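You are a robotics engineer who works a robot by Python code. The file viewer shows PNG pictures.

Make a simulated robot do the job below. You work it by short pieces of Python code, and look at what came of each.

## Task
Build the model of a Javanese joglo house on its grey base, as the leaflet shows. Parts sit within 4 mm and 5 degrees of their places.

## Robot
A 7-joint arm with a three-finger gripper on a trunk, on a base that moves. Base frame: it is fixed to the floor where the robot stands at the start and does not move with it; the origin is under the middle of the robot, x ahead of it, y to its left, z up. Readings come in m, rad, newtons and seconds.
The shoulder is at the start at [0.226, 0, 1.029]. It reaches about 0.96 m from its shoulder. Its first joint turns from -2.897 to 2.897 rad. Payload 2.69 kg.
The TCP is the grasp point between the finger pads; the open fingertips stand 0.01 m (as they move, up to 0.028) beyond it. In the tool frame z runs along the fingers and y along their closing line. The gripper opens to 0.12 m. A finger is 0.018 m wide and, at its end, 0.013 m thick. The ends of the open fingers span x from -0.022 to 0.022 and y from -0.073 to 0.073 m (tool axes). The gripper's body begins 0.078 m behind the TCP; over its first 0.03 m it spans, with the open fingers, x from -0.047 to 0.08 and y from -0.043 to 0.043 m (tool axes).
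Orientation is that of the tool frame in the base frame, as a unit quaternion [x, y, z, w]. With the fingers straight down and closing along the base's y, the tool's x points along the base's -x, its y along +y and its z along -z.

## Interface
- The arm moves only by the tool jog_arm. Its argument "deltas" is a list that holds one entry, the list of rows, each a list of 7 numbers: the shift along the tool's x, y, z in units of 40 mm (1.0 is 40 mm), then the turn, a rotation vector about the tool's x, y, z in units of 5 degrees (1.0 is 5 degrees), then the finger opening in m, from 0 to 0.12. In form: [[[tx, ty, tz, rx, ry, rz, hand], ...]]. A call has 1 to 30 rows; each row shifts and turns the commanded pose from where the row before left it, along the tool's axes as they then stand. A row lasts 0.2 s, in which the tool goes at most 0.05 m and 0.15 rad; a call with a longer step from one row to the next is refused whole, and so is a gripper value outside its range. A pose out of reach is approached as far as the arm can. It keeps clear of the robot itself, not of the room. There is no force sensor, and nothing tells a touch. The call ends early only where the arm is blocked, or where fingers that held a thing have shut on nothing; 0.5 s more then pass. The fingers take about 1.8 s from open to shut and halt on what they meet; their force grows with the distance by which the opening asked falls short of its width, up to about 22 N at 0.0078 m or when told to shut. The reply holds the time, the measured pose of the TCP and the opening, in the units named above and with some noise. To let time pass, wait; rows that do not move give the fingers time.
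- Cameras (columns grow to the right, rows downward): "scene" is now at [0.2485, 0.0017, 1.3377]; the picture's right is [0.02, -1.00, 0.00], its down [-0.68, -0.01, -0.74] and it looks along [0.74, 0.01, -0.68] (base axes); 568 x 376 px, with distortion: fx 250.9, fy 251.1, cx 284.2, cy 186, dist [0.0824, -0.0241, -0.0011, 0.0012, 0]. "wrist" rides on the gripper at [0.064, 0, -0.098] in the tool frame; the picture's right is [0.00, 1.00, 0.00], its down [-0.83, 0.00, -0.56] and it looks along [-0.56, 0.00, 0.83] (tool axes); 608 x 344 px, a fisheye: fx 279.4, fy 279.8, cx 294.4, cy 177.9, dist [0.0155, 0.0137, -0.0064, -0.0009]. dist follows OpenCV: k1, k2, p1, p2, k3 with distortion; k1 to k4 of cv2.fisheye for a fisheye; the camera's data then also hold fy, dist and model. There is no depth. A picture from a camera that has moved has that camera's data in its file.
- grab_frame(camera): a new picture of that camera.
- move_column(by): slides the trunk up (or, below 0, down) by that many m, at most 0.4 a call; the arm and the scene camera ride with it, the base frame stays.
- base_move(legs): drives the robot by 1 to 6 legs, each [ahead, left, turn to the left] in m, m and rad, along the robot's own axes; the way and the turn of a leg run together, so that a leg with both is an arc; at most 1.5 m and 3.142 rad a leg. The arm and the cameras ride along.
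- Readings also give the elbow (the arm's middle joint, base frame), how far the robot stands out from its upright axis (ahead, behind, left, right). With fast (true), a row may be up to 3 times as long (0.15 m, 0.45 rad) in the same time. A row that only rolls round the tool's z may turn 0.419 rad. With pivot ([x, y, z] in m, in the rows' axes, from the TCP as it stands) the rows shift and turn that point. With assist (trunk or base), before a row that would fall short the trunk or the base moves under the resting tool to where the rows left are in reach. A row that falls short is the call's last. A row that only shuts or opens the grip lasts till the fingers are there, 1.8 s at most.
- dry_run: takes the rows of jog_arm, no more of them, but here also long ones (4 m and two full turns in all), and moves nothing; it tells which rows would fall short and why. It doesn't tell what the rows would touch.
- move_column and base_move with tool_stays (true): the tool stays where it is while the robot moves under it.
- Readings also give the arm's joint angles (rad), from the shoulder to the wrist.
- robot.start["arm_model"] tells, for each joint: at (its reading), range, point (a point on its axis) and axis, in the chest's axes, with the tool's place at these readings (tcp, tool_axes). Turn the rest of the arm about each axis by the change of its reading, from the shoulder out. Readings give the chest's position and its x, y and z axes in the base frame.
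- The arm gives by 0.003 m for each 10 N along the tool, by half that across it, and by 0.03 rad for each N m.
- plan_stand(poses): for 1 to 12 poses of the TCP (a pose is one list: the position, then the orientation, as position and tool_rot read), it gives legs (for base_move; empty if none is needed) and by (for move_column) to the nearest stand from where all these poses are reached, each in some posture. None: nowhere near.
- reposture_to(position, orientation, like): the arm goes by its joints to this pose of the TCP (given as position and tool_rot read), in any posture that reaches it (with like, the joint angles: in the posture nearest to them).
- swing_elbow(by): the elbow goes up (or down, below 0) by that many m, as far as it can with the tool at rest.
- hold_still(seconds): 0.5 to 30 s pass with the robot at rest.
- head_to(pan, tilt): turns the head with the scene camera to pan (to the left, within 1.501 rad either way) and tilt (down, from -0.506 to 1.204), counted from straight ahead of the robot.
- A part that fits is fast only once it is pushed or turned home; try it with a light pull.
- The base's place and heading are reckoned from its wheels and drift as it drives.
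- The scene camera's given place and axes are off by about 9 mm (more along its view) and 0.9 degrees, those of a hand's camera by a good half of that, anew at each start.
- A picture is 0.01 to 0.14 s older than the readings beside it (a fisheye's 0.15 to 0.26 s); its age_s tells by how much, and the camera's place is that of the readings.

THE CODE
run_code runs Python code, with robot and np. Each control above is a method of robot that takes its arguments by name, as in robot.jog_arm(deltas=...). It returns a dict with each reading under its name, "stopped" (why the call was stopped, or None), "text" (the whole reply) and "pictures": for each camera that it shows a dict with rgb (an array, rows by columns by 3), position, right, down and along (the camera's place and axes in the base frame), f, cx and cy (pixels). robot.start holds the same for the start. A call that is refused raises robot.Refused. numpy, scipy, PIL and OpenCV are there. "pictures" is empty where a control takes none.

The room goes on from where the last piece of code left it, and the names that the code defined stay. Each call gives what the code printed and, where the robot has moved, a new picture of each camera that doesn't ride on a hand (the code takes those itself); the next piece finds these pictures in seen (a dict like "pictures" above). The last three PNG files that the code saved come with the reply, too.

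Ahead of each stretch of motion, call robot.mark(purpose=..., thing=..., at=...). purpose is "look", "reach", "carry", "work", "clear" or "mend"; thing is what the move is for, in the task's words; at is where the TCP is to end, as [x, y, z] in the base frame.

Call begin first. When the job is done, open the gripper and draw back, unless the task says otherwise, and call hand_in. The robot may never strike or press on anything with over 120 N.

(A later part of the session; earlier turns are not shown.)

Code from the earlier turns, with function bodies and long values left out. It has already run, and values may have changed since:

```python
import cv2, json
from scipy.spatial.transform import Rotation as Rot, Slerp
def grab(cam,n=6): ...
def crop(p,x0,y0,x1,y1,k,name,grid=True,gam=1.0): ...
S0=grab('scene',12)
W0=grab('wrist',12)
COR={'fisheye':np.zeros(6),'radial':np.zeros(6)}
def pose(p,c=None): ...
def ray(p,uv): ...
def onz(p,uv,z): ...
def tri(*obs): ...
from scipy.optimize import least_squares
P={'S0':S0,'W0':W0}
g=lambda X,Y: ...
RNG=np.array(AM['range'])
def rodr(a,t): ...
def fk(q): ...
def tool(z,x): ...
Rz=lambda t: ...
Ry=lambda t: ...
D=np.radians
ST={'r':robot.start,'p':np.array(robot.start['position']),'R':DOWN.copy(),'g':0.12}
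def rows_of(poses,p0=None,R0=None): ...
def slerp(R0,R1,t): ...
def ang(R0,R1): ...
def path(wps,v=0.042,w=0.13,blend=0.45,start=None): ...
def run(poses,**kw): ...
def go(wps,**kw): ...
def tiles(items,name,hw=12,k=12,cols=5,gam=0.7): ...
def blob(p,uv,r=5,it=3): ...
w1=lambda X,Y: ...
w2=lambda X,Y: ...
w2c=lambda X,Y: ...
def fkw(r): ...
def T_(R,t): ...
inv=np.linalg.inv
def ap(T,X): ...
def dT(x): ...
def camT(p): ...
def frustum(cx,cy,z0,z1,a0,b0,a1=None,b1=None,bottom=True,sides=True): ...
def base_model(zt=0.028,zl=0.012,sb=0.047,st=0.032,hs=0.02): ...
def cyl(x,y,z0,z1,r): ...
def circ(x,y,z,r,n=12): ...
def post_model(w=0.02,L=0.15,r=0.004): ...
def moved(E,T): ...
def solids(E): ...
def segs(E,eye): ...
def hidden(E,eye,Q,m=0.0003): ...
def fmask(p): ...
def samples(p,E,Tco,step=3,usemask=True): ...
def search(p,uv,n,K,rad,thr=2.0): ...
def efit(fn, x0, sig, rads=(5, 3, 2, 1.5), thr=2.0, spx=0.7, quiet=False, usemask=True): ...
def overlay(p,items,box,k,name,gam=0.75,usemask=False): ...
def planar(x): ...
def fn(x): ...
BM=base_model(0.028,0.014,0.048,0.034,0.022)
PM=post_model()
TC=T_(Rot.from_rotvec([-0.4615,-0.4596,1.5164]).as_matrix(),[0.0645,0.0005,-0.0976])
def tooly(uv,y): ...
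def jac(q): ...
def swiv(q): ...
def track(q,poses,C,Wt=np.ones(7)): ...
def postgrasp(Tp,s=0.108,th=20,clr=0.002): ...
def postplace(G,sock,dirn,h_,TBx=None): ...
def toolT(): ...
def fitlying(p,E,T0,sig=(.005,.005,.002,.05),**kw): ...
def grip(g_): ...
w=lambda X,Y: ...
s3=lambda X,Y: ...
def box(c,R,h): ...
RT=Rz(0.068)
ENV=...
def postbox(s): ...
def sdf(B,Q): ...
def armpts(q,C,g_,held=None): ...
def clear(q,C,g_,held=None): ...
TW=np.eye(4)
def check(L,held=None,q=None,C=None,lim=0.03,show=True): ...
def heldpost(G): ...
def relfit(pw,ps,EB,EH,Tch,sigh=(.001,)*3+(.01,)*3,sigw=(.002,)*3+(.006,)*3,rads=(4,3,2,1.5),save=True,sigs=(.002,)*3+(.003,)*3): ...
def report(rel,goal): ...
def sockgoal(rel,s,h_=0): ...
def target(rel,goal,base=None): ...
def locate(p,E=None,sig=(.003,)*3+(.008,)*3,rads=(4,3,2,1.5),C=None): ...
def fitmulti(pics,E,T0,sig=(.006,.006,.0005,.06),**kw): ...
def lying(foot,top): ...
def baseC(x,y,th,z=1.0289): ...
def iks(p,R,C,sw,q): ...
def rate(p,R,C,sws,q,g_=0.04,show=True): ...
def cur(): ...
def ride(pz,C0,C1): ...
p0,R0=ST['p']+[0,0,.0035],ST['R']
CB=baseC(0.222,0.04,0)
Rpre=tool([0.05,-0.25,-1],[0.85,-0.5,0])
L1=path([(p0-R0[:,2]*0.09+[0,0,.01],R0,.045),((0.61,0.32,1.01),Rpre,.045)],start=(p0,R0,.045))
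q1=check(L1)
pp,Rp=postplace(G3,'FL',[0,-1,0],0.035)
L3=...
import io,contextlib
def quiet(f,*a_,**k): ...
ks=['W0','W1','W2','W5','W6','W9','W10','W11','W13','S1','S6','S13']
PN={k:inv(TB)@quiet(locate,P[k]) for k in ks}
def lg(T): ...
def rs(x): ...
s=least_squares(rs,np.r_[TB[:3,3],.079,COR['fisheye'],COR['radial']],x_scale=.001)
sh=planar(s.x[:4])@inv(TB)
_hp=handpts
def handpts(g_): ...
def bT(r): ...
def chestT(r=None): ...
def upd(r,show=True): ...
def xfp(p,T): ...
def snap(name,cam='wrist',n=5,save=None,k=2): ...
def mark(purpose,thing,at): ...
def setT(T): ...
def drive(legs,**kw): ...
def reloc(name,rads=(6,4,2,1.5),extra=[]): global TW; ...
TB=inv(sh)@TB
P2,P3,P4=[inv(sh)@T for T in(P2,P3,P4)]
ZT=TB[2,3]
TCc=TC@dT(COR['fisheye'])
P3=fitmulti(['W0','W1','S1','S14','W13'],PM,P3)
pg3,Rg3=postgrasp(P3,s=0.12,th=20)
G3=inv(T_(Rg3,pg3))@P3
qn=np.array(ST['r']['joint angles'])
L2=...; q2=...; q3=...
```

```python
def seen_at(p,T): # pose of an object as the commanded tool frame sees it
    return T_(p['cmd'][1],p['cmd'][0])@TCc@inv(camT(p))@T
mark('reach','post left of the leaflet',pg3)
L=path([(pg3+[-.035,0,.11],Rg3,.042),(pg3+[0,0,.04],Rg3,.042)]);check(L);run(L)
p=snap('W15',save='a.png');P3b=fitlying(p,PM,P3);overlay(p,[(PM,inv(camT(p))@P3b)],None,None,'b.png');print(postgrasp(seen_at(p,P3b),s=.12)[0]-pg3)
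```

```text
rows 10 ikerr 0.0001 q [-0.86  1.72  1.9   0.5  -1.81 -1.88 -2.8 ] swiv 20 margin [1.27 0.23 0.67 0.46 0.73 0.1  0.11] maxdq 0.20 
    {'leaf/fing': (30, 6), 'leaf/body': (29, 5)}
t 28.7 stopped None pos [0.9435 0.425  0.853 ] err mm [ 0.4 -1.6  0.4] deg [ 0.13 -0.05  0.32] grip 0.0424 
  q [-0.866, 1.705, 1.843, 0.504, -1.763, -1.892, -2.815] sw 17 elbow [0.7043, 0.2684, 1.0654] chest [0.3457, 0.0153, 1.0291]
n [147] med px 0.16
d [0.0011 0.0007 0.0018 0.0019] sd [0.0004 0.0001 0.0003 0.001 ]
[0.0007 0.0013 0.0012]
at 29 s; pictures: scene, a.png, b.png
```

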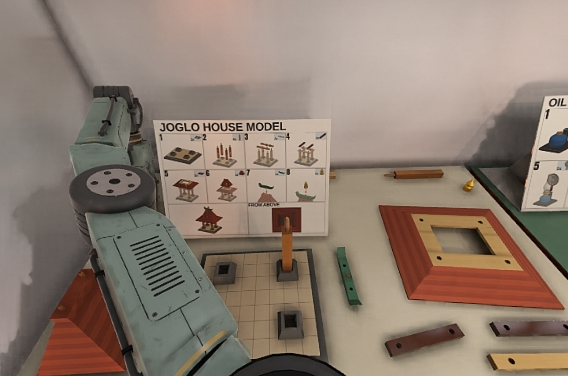

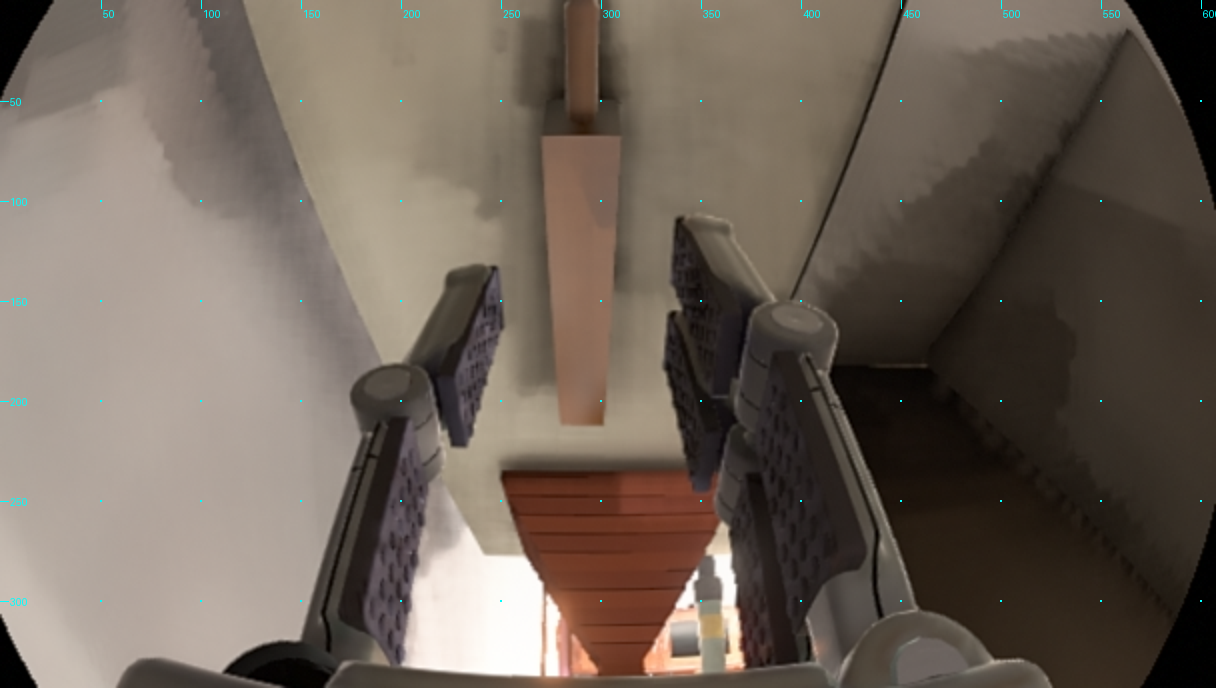

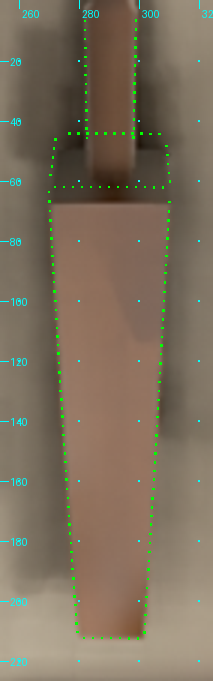

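```python
p=P['W15'];p['mask']=np.zeros((344,608),bool)
T0=P3b.copy();T0[0,3]-=.003;P3b=fitlying(p,PM,T0,rads=(6,3,2,1.5));overlay(p,[(PM,inv(camT(p))@P3b)],None,None,'b.png');print(postgrasp(seen_at(p,P3b),s=.12)[0]-pg3)
print('strut',onz(p,[w(1129,30),w(925,362),w(900,2),w(792,298)],.781))
```

```text
n [159] med px 0.14
d [-0.0005 -0.0002 -0.0004 -0.0001] sd [0.0003 0.0001 0.0005 0.001 ]
[-0.0027  0.0011  0.0008]
strut [[1.0303 0.264  0.781 ]
 [0.8541 0.2536 0.781 ]
 [1.0083 0.3492 0.781 ]
 [0.8905 0.3423 0.781 ]]
at 29 s; pictures: b.png
```

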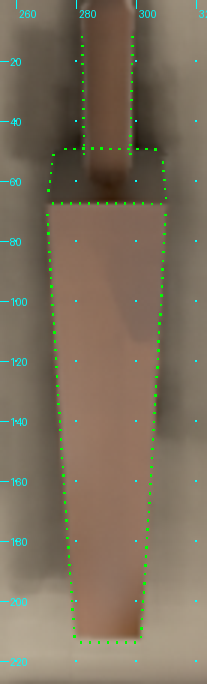

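```python
pg3,Rg3=postgrasp(seen_at(p,P3b),s=.12,clr=0.0015)
go([(pg3,Rg3,0.04)],v=0.02);grip(0.0)
def inhand(p,E,G0,sig=(.003,)*3+(.02,)*3,rads=(8,4,2,1.5),name='b.png'):
    T0=inv(TCc)@G0;x,sd=efit(lambda x:[(p,E,T0@dT(x))],np.zeros(6),sig,rads=rads,usemask=False);print('inhand',x,sd);overlay(p,[(E,T0@dT(x))],None,None,name);return T0@dT(x)
pw=snap('W16',save='a.png');Tch=inhand(pw,PM,inv(toolT())@seen_at(p,P3b));G3=TCc@Tch;print(G3)
pp,Rp=postplace(G3,'FL',[0,-1,0],0.034)
L3=path([(pg3+[-.03,0,.14],Rg3,0),((0.78,0.28,1.06),slerp(Rg3,Rp,.5),0),(pp+[0,.0,.05],Rp,0),(pp,Rp,0)]);q4=check(L3,heldpost(G3))
print(robot.dry_run(deltas=[rows_of(L3)])['text'])
rate(*postplace(G3,'FL',[0,-1,0],-0.003),chestT(),[-35,-25,-15,-5],q4);rate(pp,Rp,chestT(),[-45,-35,-25,-15,-5],q4);
```

```text
t 29.8 stopped None pos [0.9415 0.427  0.8146] err mm [ 1.1 -0.7  1.6] deg [ 0.17 -0.05  0.08] grip 0.0393 
  q [-0.888, 1.674, 1.902, 0.555, -1.799, -1.82, -2.831] sw 20 elbow [0.699, 0.2722, 1.0538] chest [0.3458, 0.0147, 1.0283]
t 30.8 stopped None pos [0.9416 0.4266 0.8142] err mm [ 1.2 -1.1  1.2] deg [-0.08 -0.06  0.01] grip 0.0197 
  q [-0.89, 1.672, 1.901, 0.557, -1.801, -1.82, -2.831] sw 20 elbow [0.699, 0.2722, 1.0538] chest [0.3458, 0.0146, 1.0283]
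n [172] med px 0.14
inhand [ 0.0004  0.0001 -0.0002 -0.0003 -0.0086  0.0035] [0.0003 0.0002 0.0003 0.001  0.0023 0.0077]
[[ 0.3523 -0.0012  0.9359 -0.1112]
 [-0.0025 -1.     -0.0003 -0.0001]
 [ 0.9359 -0.0023 -0.3523  0.0679]
 [ 0.      0.      0.      1.    ]]
rows 22 ikerr 0.0001 q [-1.8   1.14  1.16  1.89 -2.5  -1.75 -2.03] swiv -33 margin [1.06 0.21 0.67 0.55 0.31 0.08 0.12] maxdq 0.19 
    {'table/fing': (19, 0), 'table/held': (11, 0), 'leaf/wrist': (26, 0), 'leaf/held': (26, 5), 'up3/held': (28, 8), 'base/held': (10, 21), 'up3/fore': (14, 21)}
every row is in reach
   sw -35 [-1.82  1.07  1.21  1.89 -2.42 -1.77 -1.99] margin 0.24 j6 ('up3', 'fore') -14
   sw -25 [-1.87  1.2   1.33  1.89 -2.51 -1.68 -1.88] margin 0.33 j6 ('up3', 'fore') 7
   sw -15 [-1.89  1.34  1.44  1.89 -2.6  -1.6  -1.76] margin 0.26 j5 ('up3', 'fore') 28
   sw -5 [-1.91  1.48  1.54  1.89 -2.7  -1.54 -1.64] margin 0.16 j5 ('up3', 'wrist') 35
   sw -45 [-1.71  0.99  1.    1.89 -2.41 -1.85 -2.16] margin 0.16 j6 ('up3', 'fore') -10
   sw -35 [-1.79  1.12  1.14  1.89 -2.48 -1.76 -2.05] margin 0.25 j6 ('up3', 'fore') 10
   sw -25 [-1.85  1.25  1.27  1.89 -2.57 -1.68 -1.93] margin 0.29 j5 ('up3', 'fore') 32
   sw -15 [-1.88  1.39  1.38  1.89 -2.66 -1.61 -1.81] margin 0.20 j5 ('up3', 'fore') 55
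   sw -5 [-1.9   1.53  1.48  1.89 -2.76 -1.55 -1.68] margin 0.10 j5 ('lwall', 'fore') 58
at 31 s; pictures: scene, a.png, b.png
```

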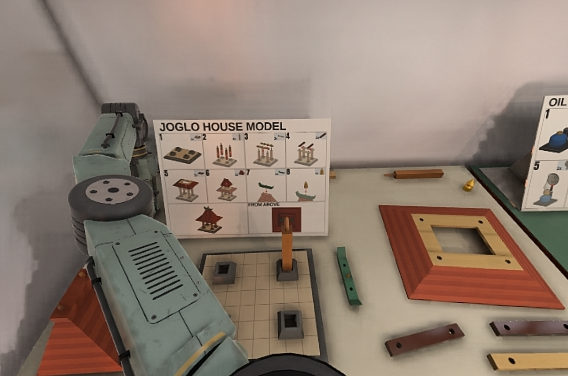

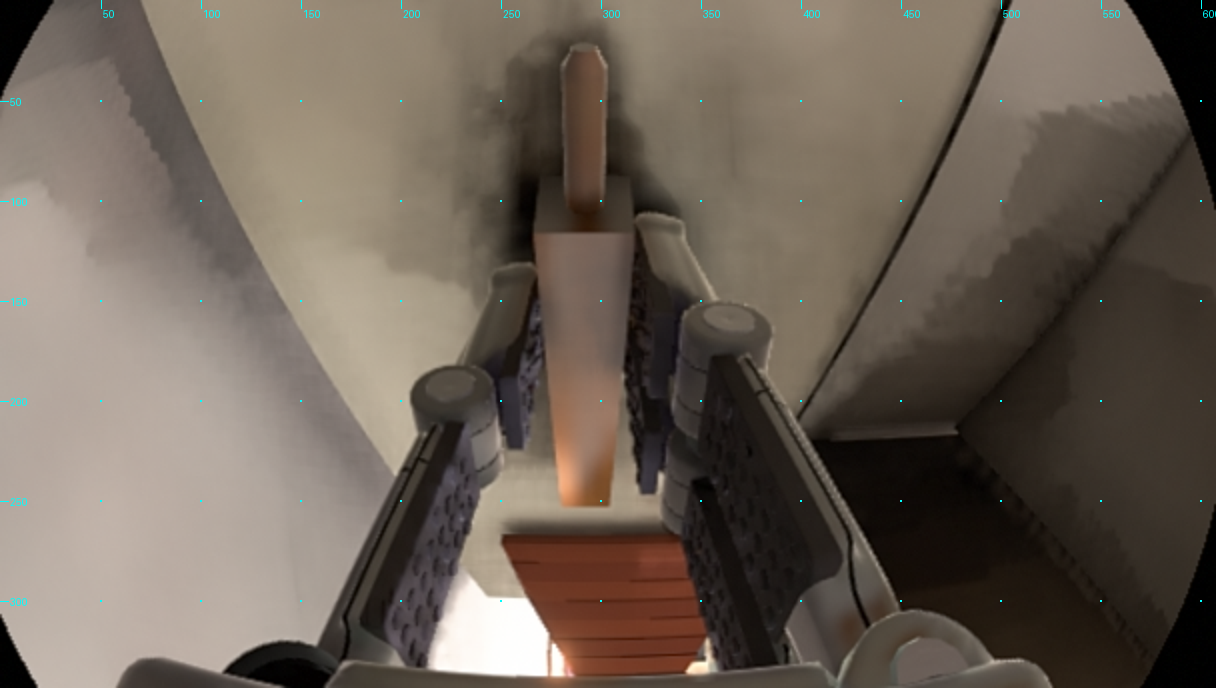

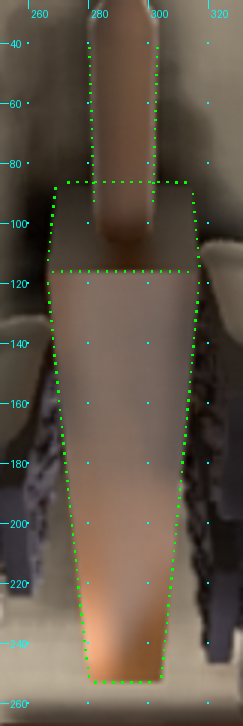

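```python
def swing(sw):
    q=np.array(ST['r']['joint angles']);t,R,_,_=fk(q);U,_,V=np.linalg.svd(R);q2=iks(t,U@V,np.eye(4),sw,q);by=float(fk(q2)[2][3][2]-fk(q)[2][3][2]);print('by',by);r=robot.swing_elbow(by=round(by,3));upd(r);return r
pp,Rp=postplace(G3,'FL',[0,-1,0],0.06)
L3=path([(pg3+[-.03,0,.14],Rg3,0),((0.78,0.28,1.06),slerp(Rg3,Rp,.5),0),(pp+[0,.0,.04],Rp,0),(pp,Rp,0)]);check(L3,heldpost(G3))
mark('carry','second post to the far left socket',pp-[0,0,.06]);r=run(L3)
if not r['stopped']:
    swing(-17)
    pw=snap('W17');ps=snap('S17','scene');rel,Tch,x=relfit(pw,ps,BM,PM,Tch,rads=(6,4,2,1.5));report(rel,sockgoal(rel,'FL'))
```

```text
rows 21 ikerr 0.0001 q [-1.78  1.18  1.12  1.88 -2.54 -1.74 -2.07] swiv -33 margin [1.08 0.21 0.67 0.55 0.28 0.08 0.12] maxdq 0.19 
    {'table/fing': (19, 0), 'table/held': (12, 0), 'leaf/wrist': (26, 0), 'leaf/held': (26, 5), 'up3/held': (28, 8)}
t 35.6 stopped None pos [0.7373 0.1848 0.9943] err mm [ 1.3 -2.3  0.6] deg [0.01 0.06 0.53] grip 0.0197 
  q [-1.782, 1.182, 1.122, 1.888, -2.538, -1.728, -2.073] sw -33 elbow [0.4035, 0.3529, 0.906] chest [0.3459, 0.0147, 1.0282]
by 0.06817684823857198
t 36.4 stopped None pos [0.737  0.1851 0.9942] err mm [ 1.  -2.   0.5] deg [0.01 0.06 0.53] grip 0.0197 
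  q [-1.855, 1.367, 1.292, 1.888, -2.665, -1.625, -1.901] sw -19 elbow [0.3792, 0.3645, 0.9641] chest [0.3452, 0.0155, 1.0296]
n [553, 156, 761, 59] med px 0.14
[[-0.0011 -0.0026  0.0008 -0.0034  0.0024  0.0022]
 [-0.0001 -0.     -0.0007  0.0008  0.0047 -0.0051]
 [ 0.0008  0.0009  0.0007  0.0005 -0.001   0.0012]]
offset mm [ 2.51 -0.9  58.48] deg [ 0.57  0.12 -0.16]
at 36 s; pictures: scene, a.png, b.png
```

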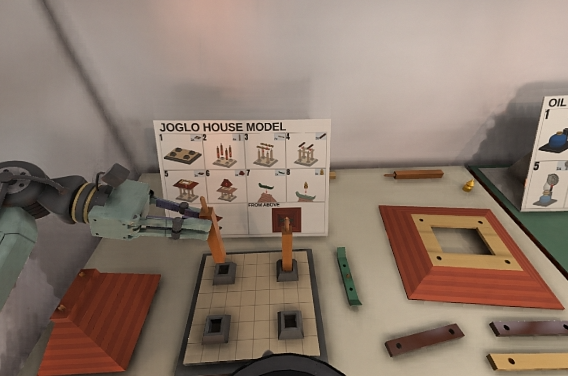

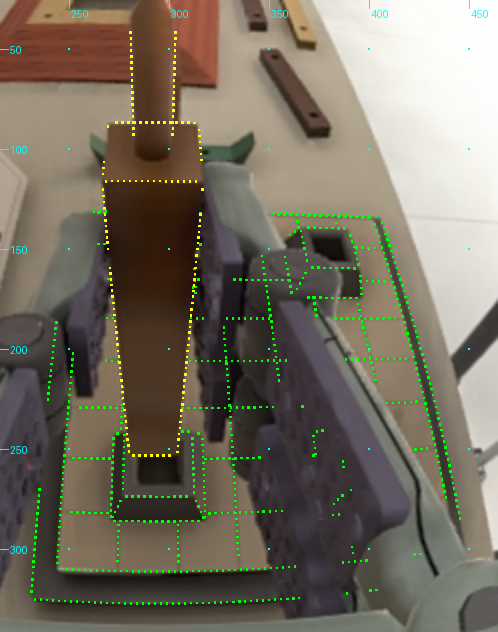

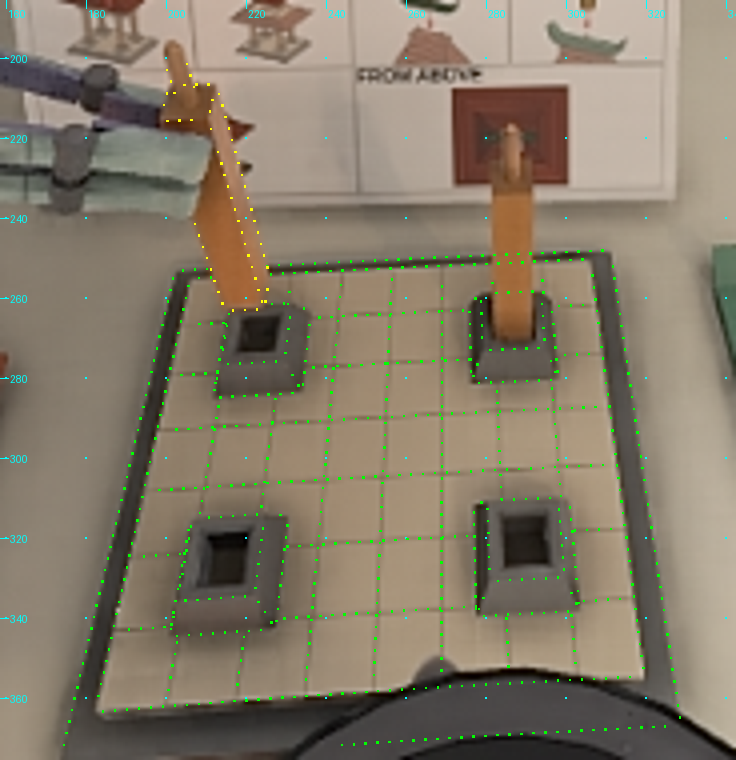

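```python
L=path([target(rel,sockgoal(rel,'FL',0.038)),target(rel,sockgoal(rel,'FL',-0.003))],v=0.011,blend=0.25);check(L);run(L)
pw=snap('W18');ps=snap('S18','scene');rel,Tch,x=relfit(pw,ps,BM,PM,Tch);report(rel,sockgoal(rel,'FL'))
```

```text
rows 8 ikerr 0.0000 q [-1.89  1.27  1.39  1.89 -2.56 -1.64 -1.81] swiv -20 margin [0.97 0.81 1.17 0.67 0.2  0.37 1.11] maxdq 0.02 
    {'up3/body': (3, 7), 'up3/fore': (20, 7), 'up2/body': (29, 7)}
t 38.2 stopped None pos [0.7345 0.1873 0.9356] err mm [ 1.5 -1.7  3.6] deg [-0.3   0.03  0.28] grip 0.0197 
  q [-1.894, 1.279, 1.391, 1.894, -2.571, -1.63, -1.822] sw -19 elbow [0.3678, 0.3538, 0.9316] chest [0.3461, 0.0159, 1.0284]
n [717, 150, 751, 47] med px 0.15
[[-0.0014 -0.0029  0.0003 -0.0051  0.003   0.0004]
 [ 0.0001  0.0001 -0.0002  0.0007  0.0005 -0.0003]
 [ 0.0002  0.0005  0.0005  0.     -0.0003  0.0004]]
offset mm [-0.19  0.38  1.21] deg [-0.14 -0.05  0.08]
at 38 s; pictures: scene, a.png, b.png
```

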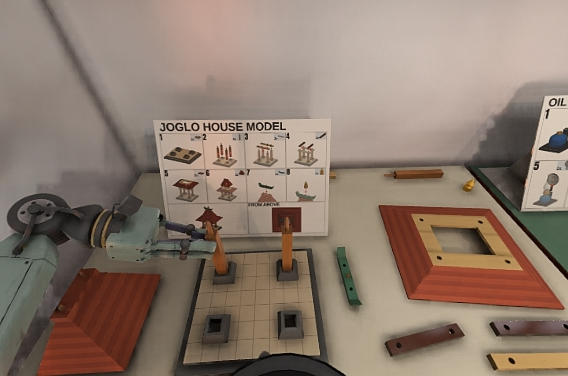

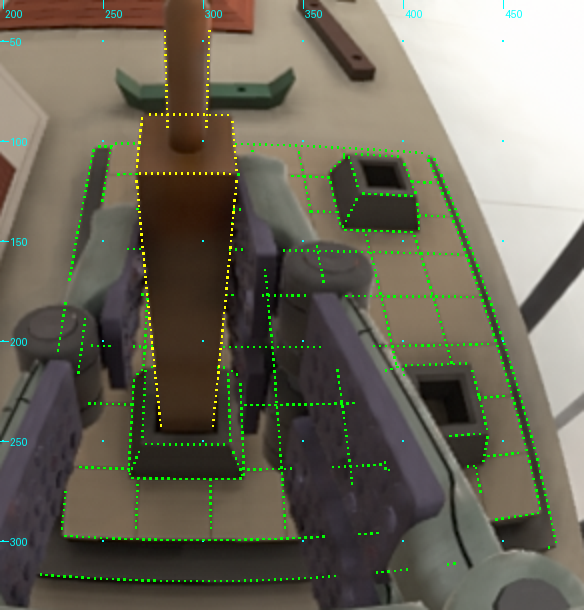

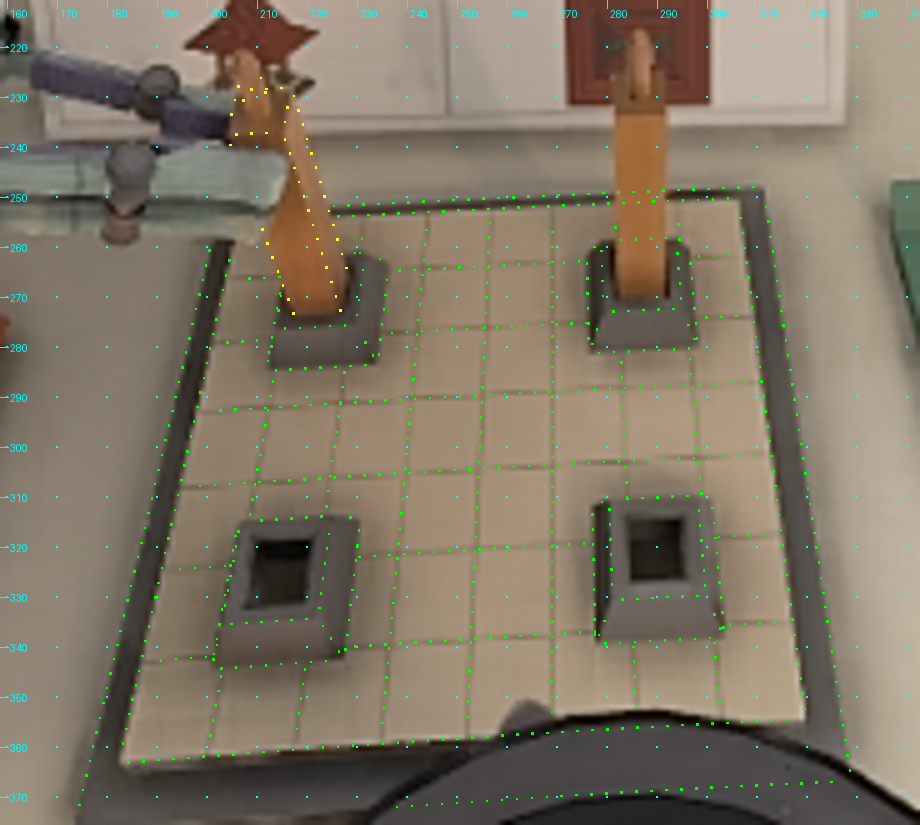

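```python
print('roof diff',abs(P['S14']['rgb'][285:370,40:150]-P['S18']['rgb'][285:370,40:150]).mean(),cv2.phaseCorrelate(P['S14']['rgb'][280:376,30:170,1],P['S18']['rgb'][280:376,30:170,1])[0],cv2.phaseCorrelate(P['S14']['rgb'][290:350,170:330,1],P['S18']['rgb'][290:350,170:330,1])[0])
for n,L_ in {'topFR':[('W13',w(300,152)),('S14',s3(289,805)),('S1',s3(430,561))],'topNR':[('S14',s3(200,955)),('S1',s3(383,637))],'topFL':[('W13',w(246,200)),('S14',s3(242,808))],'bFR':[('W13',w(391,15)),('S14',s3(483,823)),('W1',w(951,354))],'bNR':[('W13',w(569,256)),('S14',s3(373,1111)),('W1',w(1019,120))]}.items(): print(n,tri(*[(P[k],u) for k,u in L_]))
def upper_model(a0=.146,b0=.176,z0=.012,z1=.016,z2=.106,z3=.126,a1=.024,b1=.09):
    return frustum(0,0,z0,z1,a0,b0,sides=False)+frustum(0,0,z1,z2,a0,b0,a1,b1,bottom=False)+frustum(0,0,z2,z3,a1,b1,bottom=False)
pics=['W1','W13','S1','S14','W16']
x,sd=efit(lambda x:[(P[k],upper_model(*x[3:11]),inv(camT(P[k])@dT(x[11+6*i:17+6*i]))@planar([x[0],x[1],ZT,x[2]])) for i,k in enumerate(pics)],np.r_[.649,.381,np.pi/2+.06,.146,.176,.012,.016,.106,.126,.024,.09,np.zeros(30)],np.r_[.005,.005,.05,[.005]*8,np.tile([.001]*3+[.002]*3,5)],rads=(6,4,3,2,1.5))
print(x[:11],sd[:11]);UM=upper_model(*x[3:11]);TU=planar([x[0],x[1],ZT,x[2]])
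for i,k,nm in[(0,'W1','a.png'),(1,'W13','b.png')]:overlay(P[k],[(UM,inv(camT(P[k])@dT(x[11+6*i:17+6*i]))@TU)],None,None,nm)
crop(P['S18'],0,170,240,376,5,'c.png',gam=.7)
```

```text
roof diff 5.677803921568628 (0.006134143194515218, 0.11813437970631213) (-0.000710669746965209, 0.1231806947977816)
topFR (array([0.6915, 0.37  , 0.9077]), [array([ 0.3, -3.2]), array([-0.7,  0.9]), array([-0.5, -0.1])])
topNR (array([0.6098, 0.3666, 0.9064]), [array([-0.2, -0. ]), array([0.1, 0. ])])
topFL (array([0.6903, 0.3983, 0.907 ]), [array([ 0.3, -2.5]), array([-1.3,  0.6])])
bFR (array([0.7447, 0.3184, 0.7837]), [array([-0.1, -3.1]), array([-1. ,  0.9]), array([ 0.2, -0.6])])
bNR (array([0.5676, 0.3068, 0.7857]), [array([-0.3, -3.1]), array([-0.4,  0.6]), array([ 1.8, -1.5])])
n [282, 276, 167, 217, 137] med px 0.18
[0.6486 0.3821 1.6356 0.1505 0.176  0.0125 0.0125 0.1152 0.1304 0.0294 0.0838] [0.0006 0.0006 0.0015 0.0004 0.0004 0.0008 0.0008 0.0007 0.0007 0.0002 0.0003]
at 38 s; pictures: a.png, b.png, c.png
```

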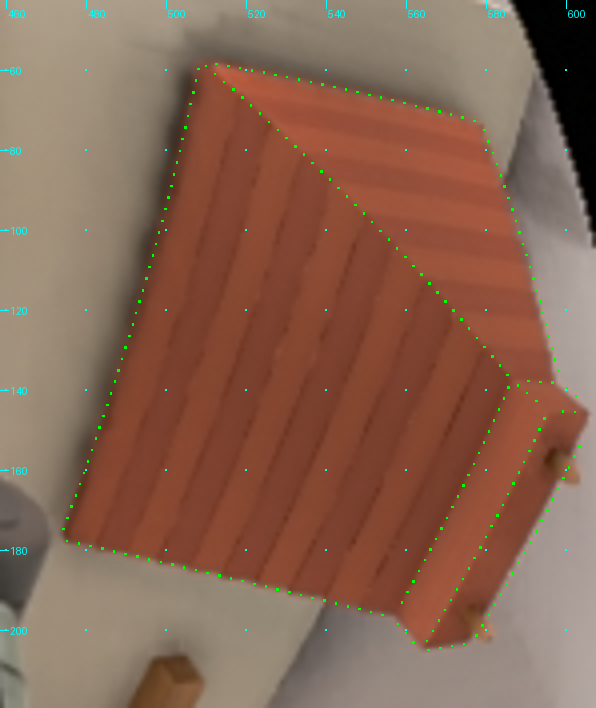

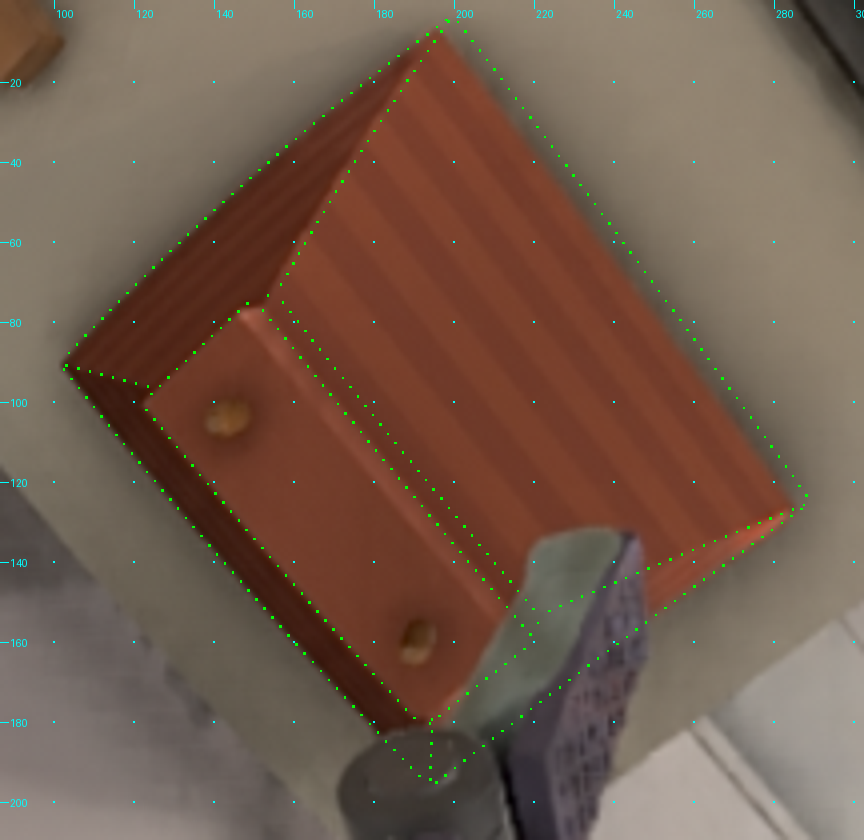

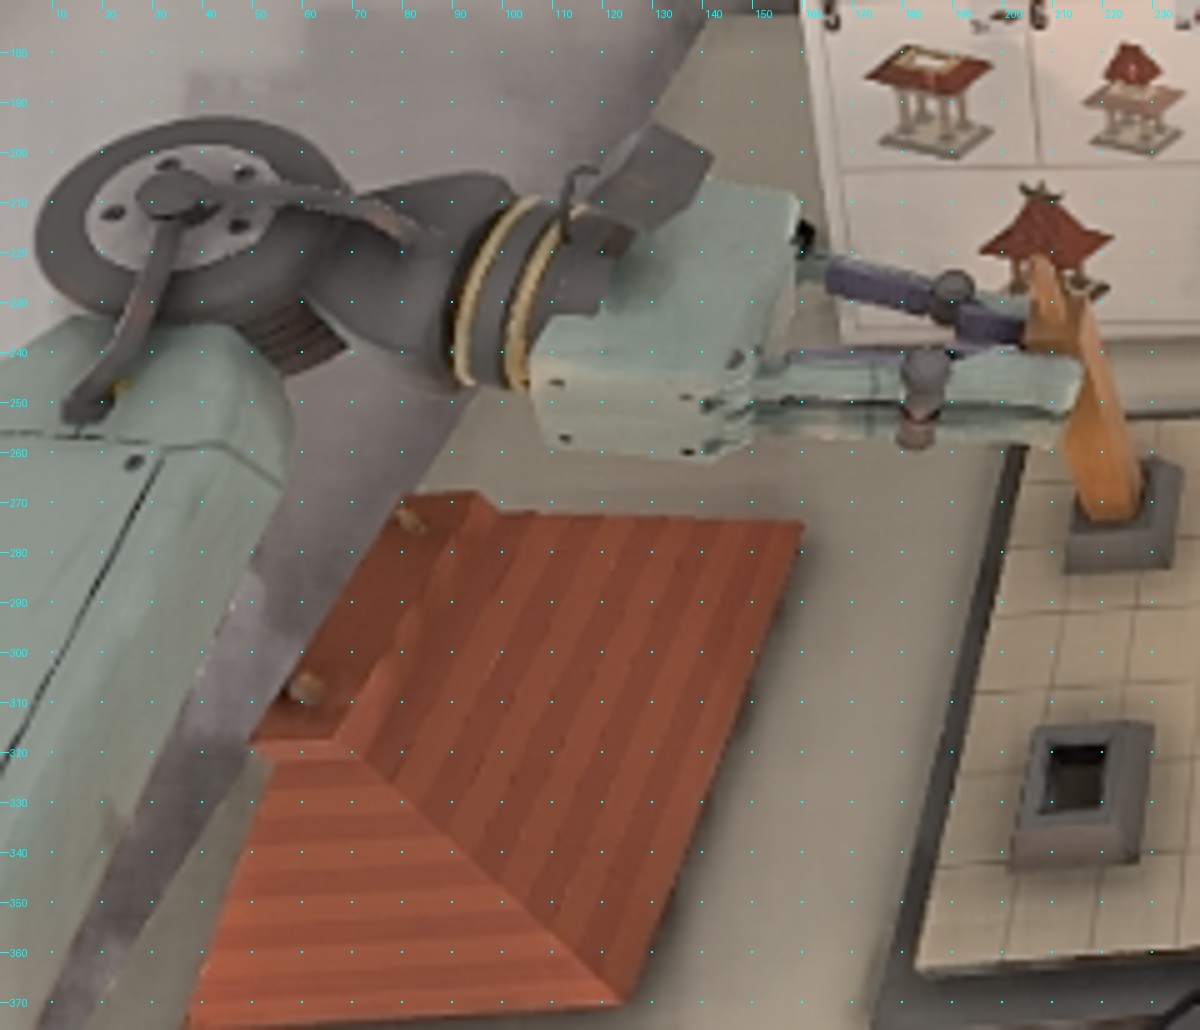

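```python
for k in['up1','up2','up3']:ENV.pop(k)
RU=Rz(0.065)
for i,(z0,z1) in enumerate([(.0,.035),(.035,.06),(.06,.085),(.085,.115)]):
    f0=max(0,(z0-.012)/.103);ENV['up%d'%i]=box([.6486,.3821,ZT+(z0+z1)/2],RU,[.088-f0*.046,.074-f0*.059,(z1-z0)/2])
ENV['up4']=box([.6486,.3821,ZT+.125],RU,[.042,.015,.016]);ENV['FL']=postbox('FL')
ENV['leaf']=box([0.931,0.1315,0.9115],Rz(0.062)@Ry(D(29.7)),[0.003,0.211,0.151]);ENV['strut']=box([0.985,0.138,0.80],Rz(0.062),[0.055,0.125,0.03]);ENV['strut2']=box([1.0,0.139,0.90],Rz(0.062),[0.035,0.125,0.12])
def p4grasp(Tp,s=0.12,th=20,roll=6,clr=0.002):
    p_,R_=postgrasp(Tp,s,th,clr+0.02*np.sin(D(abs(roll))));ax=Tp[:3,2];c_=Tp[:3,3]+ax*s;Q=rodr(ax,-D(roll));return c_+Q@(p_-c_),Q@R_
pg4,Rg4=p4grasp(P4);print(pg4,Rg4[:,2])
def yawtool(az,lean): a_=np.array([np.cos(D(az)),np.sin(D(az)),0]);return tool(-a_*np.sin(D(lean))+[0,0,-np.cos(D(lean))],a_)
p0,R0=ST['p']+[0,0,.0032],ST['R']
L1=path([(p0-R0[:,2]*0.06+[0,0,.02],R0,.045),((0.76,0.29,1.03),yawtool(245,-28),.045),((0.82,0.325,0.99),yawtool(178,12),.042)],start=(p0,R0,.045));q1=check(L1)
CB=T_(np.eye(3),[0,.10,0])@chestT();st=ride(L1[-1],chestT(),CB);print(clear(q1,CB,.042))
L2=path([((0.98,0.43,0.93),yawtool(160,18),.042),((1.05,0.40,0.875),slerp(yawtool(160,18),Rg4,.7),.042),(pg4-Rg4[:,2]*.02,Rg4,.04),(pg4,Rg4,.04)],start=st);q2=check(L2,q=q1,C=CB)
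G4=inv(T_(Rg4,pg4))@P4
L3=path([(pg4+[-.005,.01,.03],Rg4,0),((1.035,0.425,0.875),yawtool(125,14),0),((0.93,0.42,0.98),yawtool(175,15),0),((0.78,0.40,1.07),yawtool(190,0),0)],start=L2[-1]);q3=check(L3,heldpost(G4),q=q2,C=CB)
CB2=T_(np.eye(3),[0,-.04,0])@chestT();st=ride(L3[-1],CB,CB2);pp,Rp=postplace(G4,'NL',[0,-1,0],0.0)
L4=path([(pp+[0.01,.02,.12],slerp(st[1],Rp,.8),0),(pp+[0,0,.04],Rp,0),(pp,Rp,0)],start=st);q4=check(L4,heldpost(G4),q=q3,C=CB2)
```

```text
[1.0853 0.3659 0.8158] [ 0.1212 -0.3346 -0.9345]
rows 20 ikerr 0.0001 q [-1.65  1.63  1.11  1.85 -1.73 -1.79 -0.2 ] swiv -14 margin [0.97 0.38 1.2  0.71 0.24 0.   1.19] maxdq 0.12 
    {'lwall/wrist': (15, 2), 'lwall/fore': (27, 2), 'up3/body': (30, 0), 'up4/body': (17, 0), 'FL/fing': (11, 0)}
{('lwall', 'fing'): np.float64(0.05848284277038711), ('lwall', 'body'): np.float64(0.054796714077857134), ('lwall', 'cam'): np.float64(0.07707861602808967), ('lwall', 'wrist'): np.float64(0.037997466054552904), ('lwall', 'elbow'): np.float64(-0.026052014649141066), ('lwall', 'fore'): np.float64(-0.019617873768935576), ('lwall', 'upper'): np.float64(-0.024453408370905684)}
rows 15 ikerr 0.0001 q [-0.86  1.47  1.28  0.76 -1.64 -1.61  1.62] swiv -18 margin [1.24 0.54 1.29 0.72 1.15 0.24 1.38] maxdq 0.16 
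    {'lwall/wrist': (12, 8), 'lwall/elbow': (-25, 0), 'lwall/fore': (-19, 0), 'lwall/upper': (-24, 0), 'leaf/body': (30, 5), 'up3/elbow': (30, 14), 'up4/elbow': (7, 14), 'up4/upper': (29, 14), 'bwall/fing': (7, 14), 'bwall/body': (13, 14), 'table/fing': (9, 14), 'bwall/wrist': (28, 14)}
rows 18 ikerr 0.0001 q [-1.61  1.84  1.06  1.74 -1.96 -2.01 -0.46] swiv -7 margin [1.25 0.32 1.28 0.72 0.91 0.   1.38] maxdq 0.16 
    {'table/fing': (23, 0), 'table/held': (11, 0), 'lwall/wrist': (13, 5), 'lwall/fore': (-5, 13), 'bwall/fing': (17, 0), 'bwall/body': (15, 0), 'bwall/held': (29, 5), 'leaf/body': (27, 9), 'up4/elbow': (14, 0), 'lwall/elbow': (-14, 15), 'lwall/upper': (-10, 14)}
rows 17 ikerr 0.0001 q [-2.12  1.6   1.63  1.93 -2.78 -1.75 -1.44] swiv 3 margin [0.74 0.23 0.94 0.63 0.   0.   1.54] maxdq 0.14 
    {'base/held': (-24, 16), 'table/held': (26, 16), 'up3/body': (22, 16), 'up4/body': (17, 16)}
at 38 s; pictures: none, as the robot has not moved
```

```python
print('skirting',onz(S0,[(512/3,1125/3),(583/3,850/3)],0),onz(S0,[(480/3,1125/3),(560/3,850/3)],0.08),onz(W0,[(750/2,5),(746/2,185/2)],0),onz(W0,[(768/2,5),(765/2,185/2)],0.08))
print('model wall',[ (np.array([0.5124,0.4902,0])+RT@[d_,0.02,0])[:2] for d_ in(0,.37,.55)])
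PRE=(np.array([1.015,0.42,0.905]),yawtool(155,15),.042)
L1=path([(p0-R0[:,2]*0.045+[0,0,.025],R0,.045),((0.79,0.30,1.03),yawtool(245,-28),.045),((0.88,0.42,0.99),yawtool(185,10),.042),PRE],start=(p0,R0,.045));q1=check(L1)
CB=T_(np.eye(3),[0,.075,0])@chestT();q2=check([PRE],q=q1,C=CB);q2=iks(PRE[0],PRE[1],CB,15,q2)
L2=path([((1.06,0.39,0.865),slerp(PRE[1],Rg4,.75),.042),(pg4-Rg4[:,2]*.02,Rg4,.04),(pg4,Rg4,.036)],start=PRE);q2=check(L2,q=q2,C=CB)
```

```text
skirting [[0.4893 0.5004 0.    ]
 [0.8826 0.5239 0.    ]] [[0.474  0.5127 0.08  ]
 [0.8438 0.5317 0.08  ]] [[0.3722 0.501  0.    ]
 [0.7385 0.5255 0.    ]] [[0.3713 0.5128 0.08  ]
 [0.7132 0.5411 0.08  ]]
model wall [array([0.511 , 0.5102]), array([0.8802, 0.5353]), array([1.0598, 0.5475])]
rows 23 ikerr 0.0000 q [-1.14  1.63  1.35  0.9  -1.64 -1.58  0.66] swiv -10 margin [0.97 0.32 1.2  0.7  0.24 0.   1.18] maxdq 0.17 
    {'lwall/wrist': (24, 2), 'up4/body': (18, 0), 'FL/fing': (10, 0), 'leaf/body': (26, 20)}
rows 1 ikerr 0.0000 q [-1.2   1.62  1.35  1.2  -1.64 -1.56  0.42] swiv -9 margin [1.66 0.55 1.22 1.17 1.22 0.45 2.58] maxdq 0.00 
    {}
rows 11 ikerr 0.0001 q [-0.84  1.6   1.62  0.63 -1.99 -1.52  1.75] swiv 3 margin [1.66 0.32 0.88 0.58 0.85 0.47 1.25] maxdq 0.16 
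    {'lwall/wrist': (24, 5), 'bwall/fing': (9, 10), 'bwall/body': (13, 10), 'leaf/body': (27, 2), 'table/fing': (9, 10), 'bwall/wrist': (28, 10)}
at 38 s; pictures: none, as the robot has not moved
```

```python
def safe(L,held=None,minc=0.008,ignore=(),mm=0.04):
    C=chestT();Q=track(ST['r']['joint angles'],L,C);bad={}
    for qq,l in zip(Q,L):
        for k,v in clear(qq[:7],C,l[2],held).items():
            if v<minc and '/'.join(k) not in ignore: bad[k]=min(bad.get(k,1),v)
    check(L,held);mar=np.minimum(Q[:,:7]-RNG[:,0],RNG[:,1]-Q[:,:7]).min();t_=robot.dry_run(deltas=[rows_of(L[:30])])['text']
    assert not bad and mar>mm and Q[:,7].max()<1e-3 and t_.startswith('every'),(bad,mar,t_)
    return L
L1=path([(p0-R0[:,2]*0.045+[0,0,.025],R0,.045),((0.80,0.30,1.02),tool([.12,-.45,-.88],[-.5,-.8,.3]),.045),((0.89,0.425,0.985),yawtool(185,14),.042),PRE],start=(p0,R0,.045))
L=safe([(p0,R0,0.0),(p0,R0,0.045)]+L1,ignore=('FL/fing',))
mark('clear','second post',p0);run(L[:2]);mark('reach','post behind the leaflet',pg4);run(L[2:])
snap('W19',save='a.png');snap('S19','scene',save='b.png',k=3)
```

```text
rows 25 ikerr 0.0000 q [-1.13  1.59  1.26  0.9  -1.56 -1.62  0.66] swiv -15 margin [0.97 0.5  1.18 0.67 0.24 0.1  1.18] maxdq 0.17 
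    {'lwall/wrist': (24, 5), 'up3/body': (24, 0), 'up4/body': (18, 2), 'up4/fore': (24, 0), 'FL/fing': (-6, 0), 'leaf/body': (28, 22)}
t 39.1 stopped None pos [0.7353 0.1873 0.935 ] err mm [ 2.3 -1.7 -0.2] deg [0.06 0.05 0.28] grip 0.0451 
  q [-1.892, 1.281, 1.388, 1.895, -2.567, -1.63, -1.824] sw -20 elbow [0.3677, 0.3522, 0.9311] chest [0.3466, 0.0159, 1.0281]
t 44.4 stopped None pos [1.0168 0.419  0.9051] err mm [ 1.8 -1.   0.1] deg [0.28 0.11 0.12] grip 0.0426 
  q [-1.136, 1.651, 1.375, 0.894, -1.669, -1.567, 0.658] sw -8 elbow [0.6296, 0.3258, 1.0631] chest [0.3454, 0.0158, 1.0271]
at 44 s; pictures: scene, a.png, b.png
```

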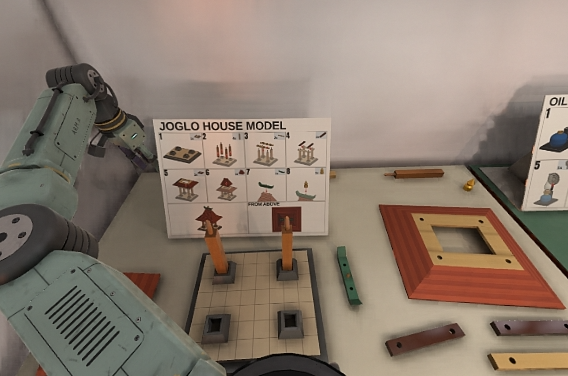

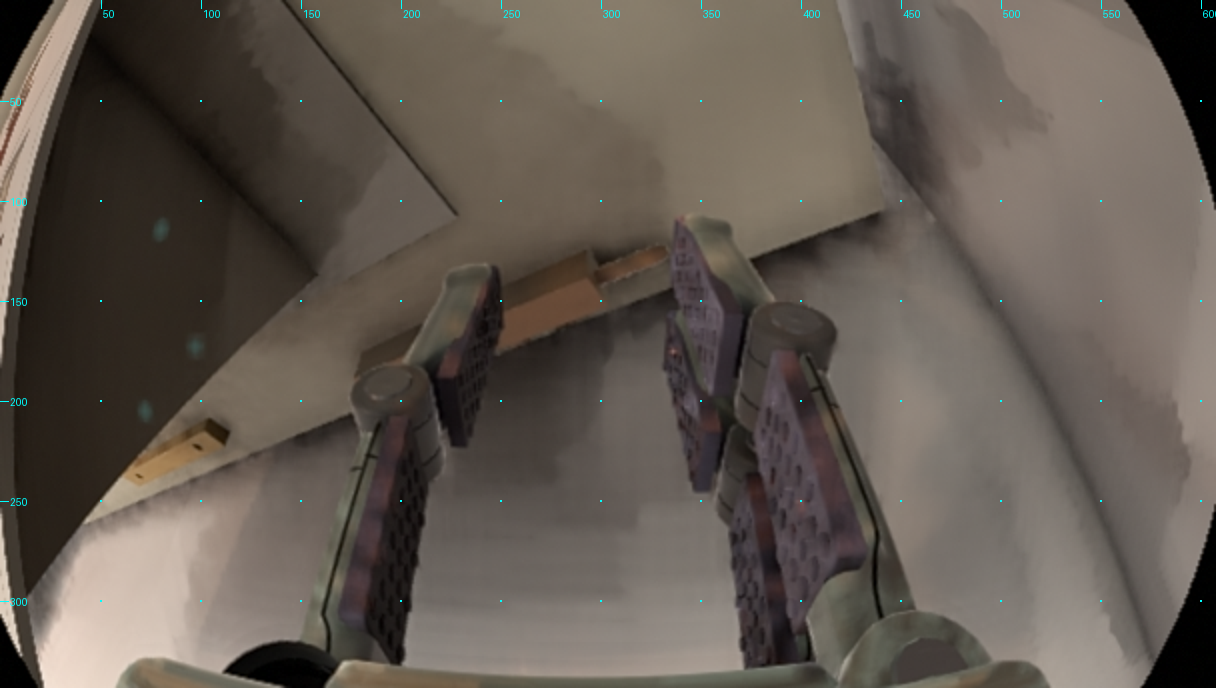

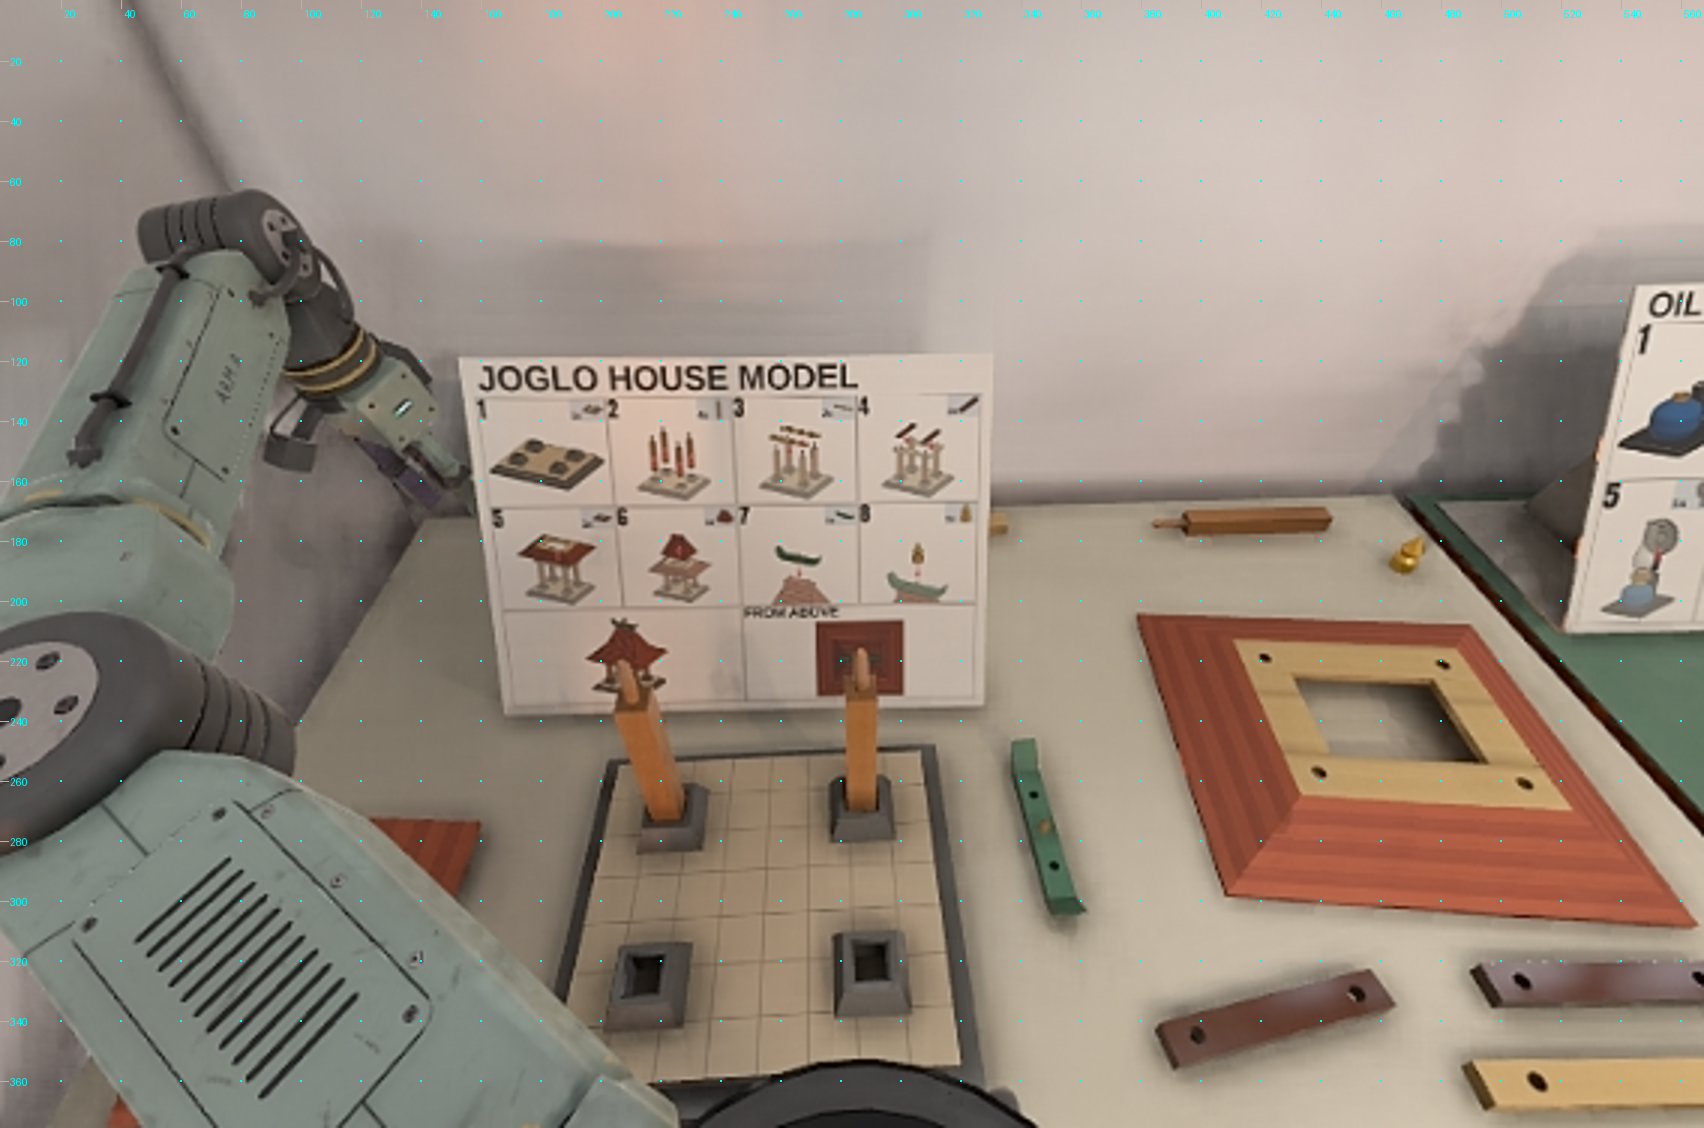

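```python
p=P['W19'];p['mask']=np.zeros((344,608),bool)
for poly in [[(445,258),(505,260),(505,340),(470,450),(440,500),(340,420),(350,372),(400,355)],[(668,210),(740,215),(840,320),(700,500),(660,340)]]:
    m=np.zeros((344,608),np.uint8);cv2.fillPoly(m,[np.array(poly)//2],1);p['mask']|=m>0
print(onz(p,[w(590,250),w(358,352)],ZT),onz(p,[w(598,275),w(603,314)],ZT+.02))
P4=fitlying(p,PM,P4,sig=(.008,.008,.001,.08),rads=(8,5,3,2,1.5),thr=1);print(P4[:3,3],P4[:3,2]);overlay(p,[(PM,inv(camT(p))@P4)],None,None,'a.png',gam=.6)
print('table',onz(p,[w(884,210),w(750,258),w(340,416),w(838,5)],ZT),'foot',onz(p,[w(459,215),w(316,274)],ZT+.003))
A=[];b_=[]
for pp_,uv in[(p,w(880,145)),(p,w(935,220)),(p,w(1060,430)),(p,w(1150,640)),(P['S13'],s3(310,5)),(P['S13'],s3(410,250)),(P['S14'],s3(112,5)),(P['S14'],s3(260,240))]:
    o,d_=ray(pp_,uv);d_=d_[0,:2]/np.linalg.norm(d_[0,:2]);print(o[:2],np.degrees(np.arctan2(d_[1],d_[0])));n=np.array([-d_[1],d_[0]]);A.append(n);b_.append(n@o[:2])
print(np.linalg.lstsq(np.array(A),np.array(b_),rcond=None)[0])
```

```text
[[1.0804 0.3923 0.7778]
 [1.0877 0.2415 0.7778]] [[1.0801 0.3961 0.7978]
 [1.1026 0.3886 0.7978]]
n [84] med px 0.12
d [ 0.0018  0.0036  0.0001 -0.0038] sd [0.0007 0.0004 0.0009 0.0027]
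[1.0987 0.2425 0.7881] [-0.0642  0.9979  0.    ]
table [[1.1113 0.5294 0.7778]
 [1.1153 0.4602 0.7778]
 [1.1319 0.1821 0.7778]
 [1.0096 0.5238 0.7778]] foot [[1.0357 0.3499 0.7808]
 [1.0299 0.2644 0.7808]]
[0.9358 0.4571] 27.880318357982677
[0.9358 0.4571] 27.525160480010232
[0.9358 0.4571] 27.339882604467068
[0.9358 0.4571] 27.97040637885218
[0.2416 0.0001] 31.641577626172655
[0.2416 0.0001] 31.799345519042472
[0.4599 0.0149] 39.646956694486505
[0.4599 0.0149] 38.936956223891116
[1.1162 0.5489]
at 44 s; pictures: a.png
```

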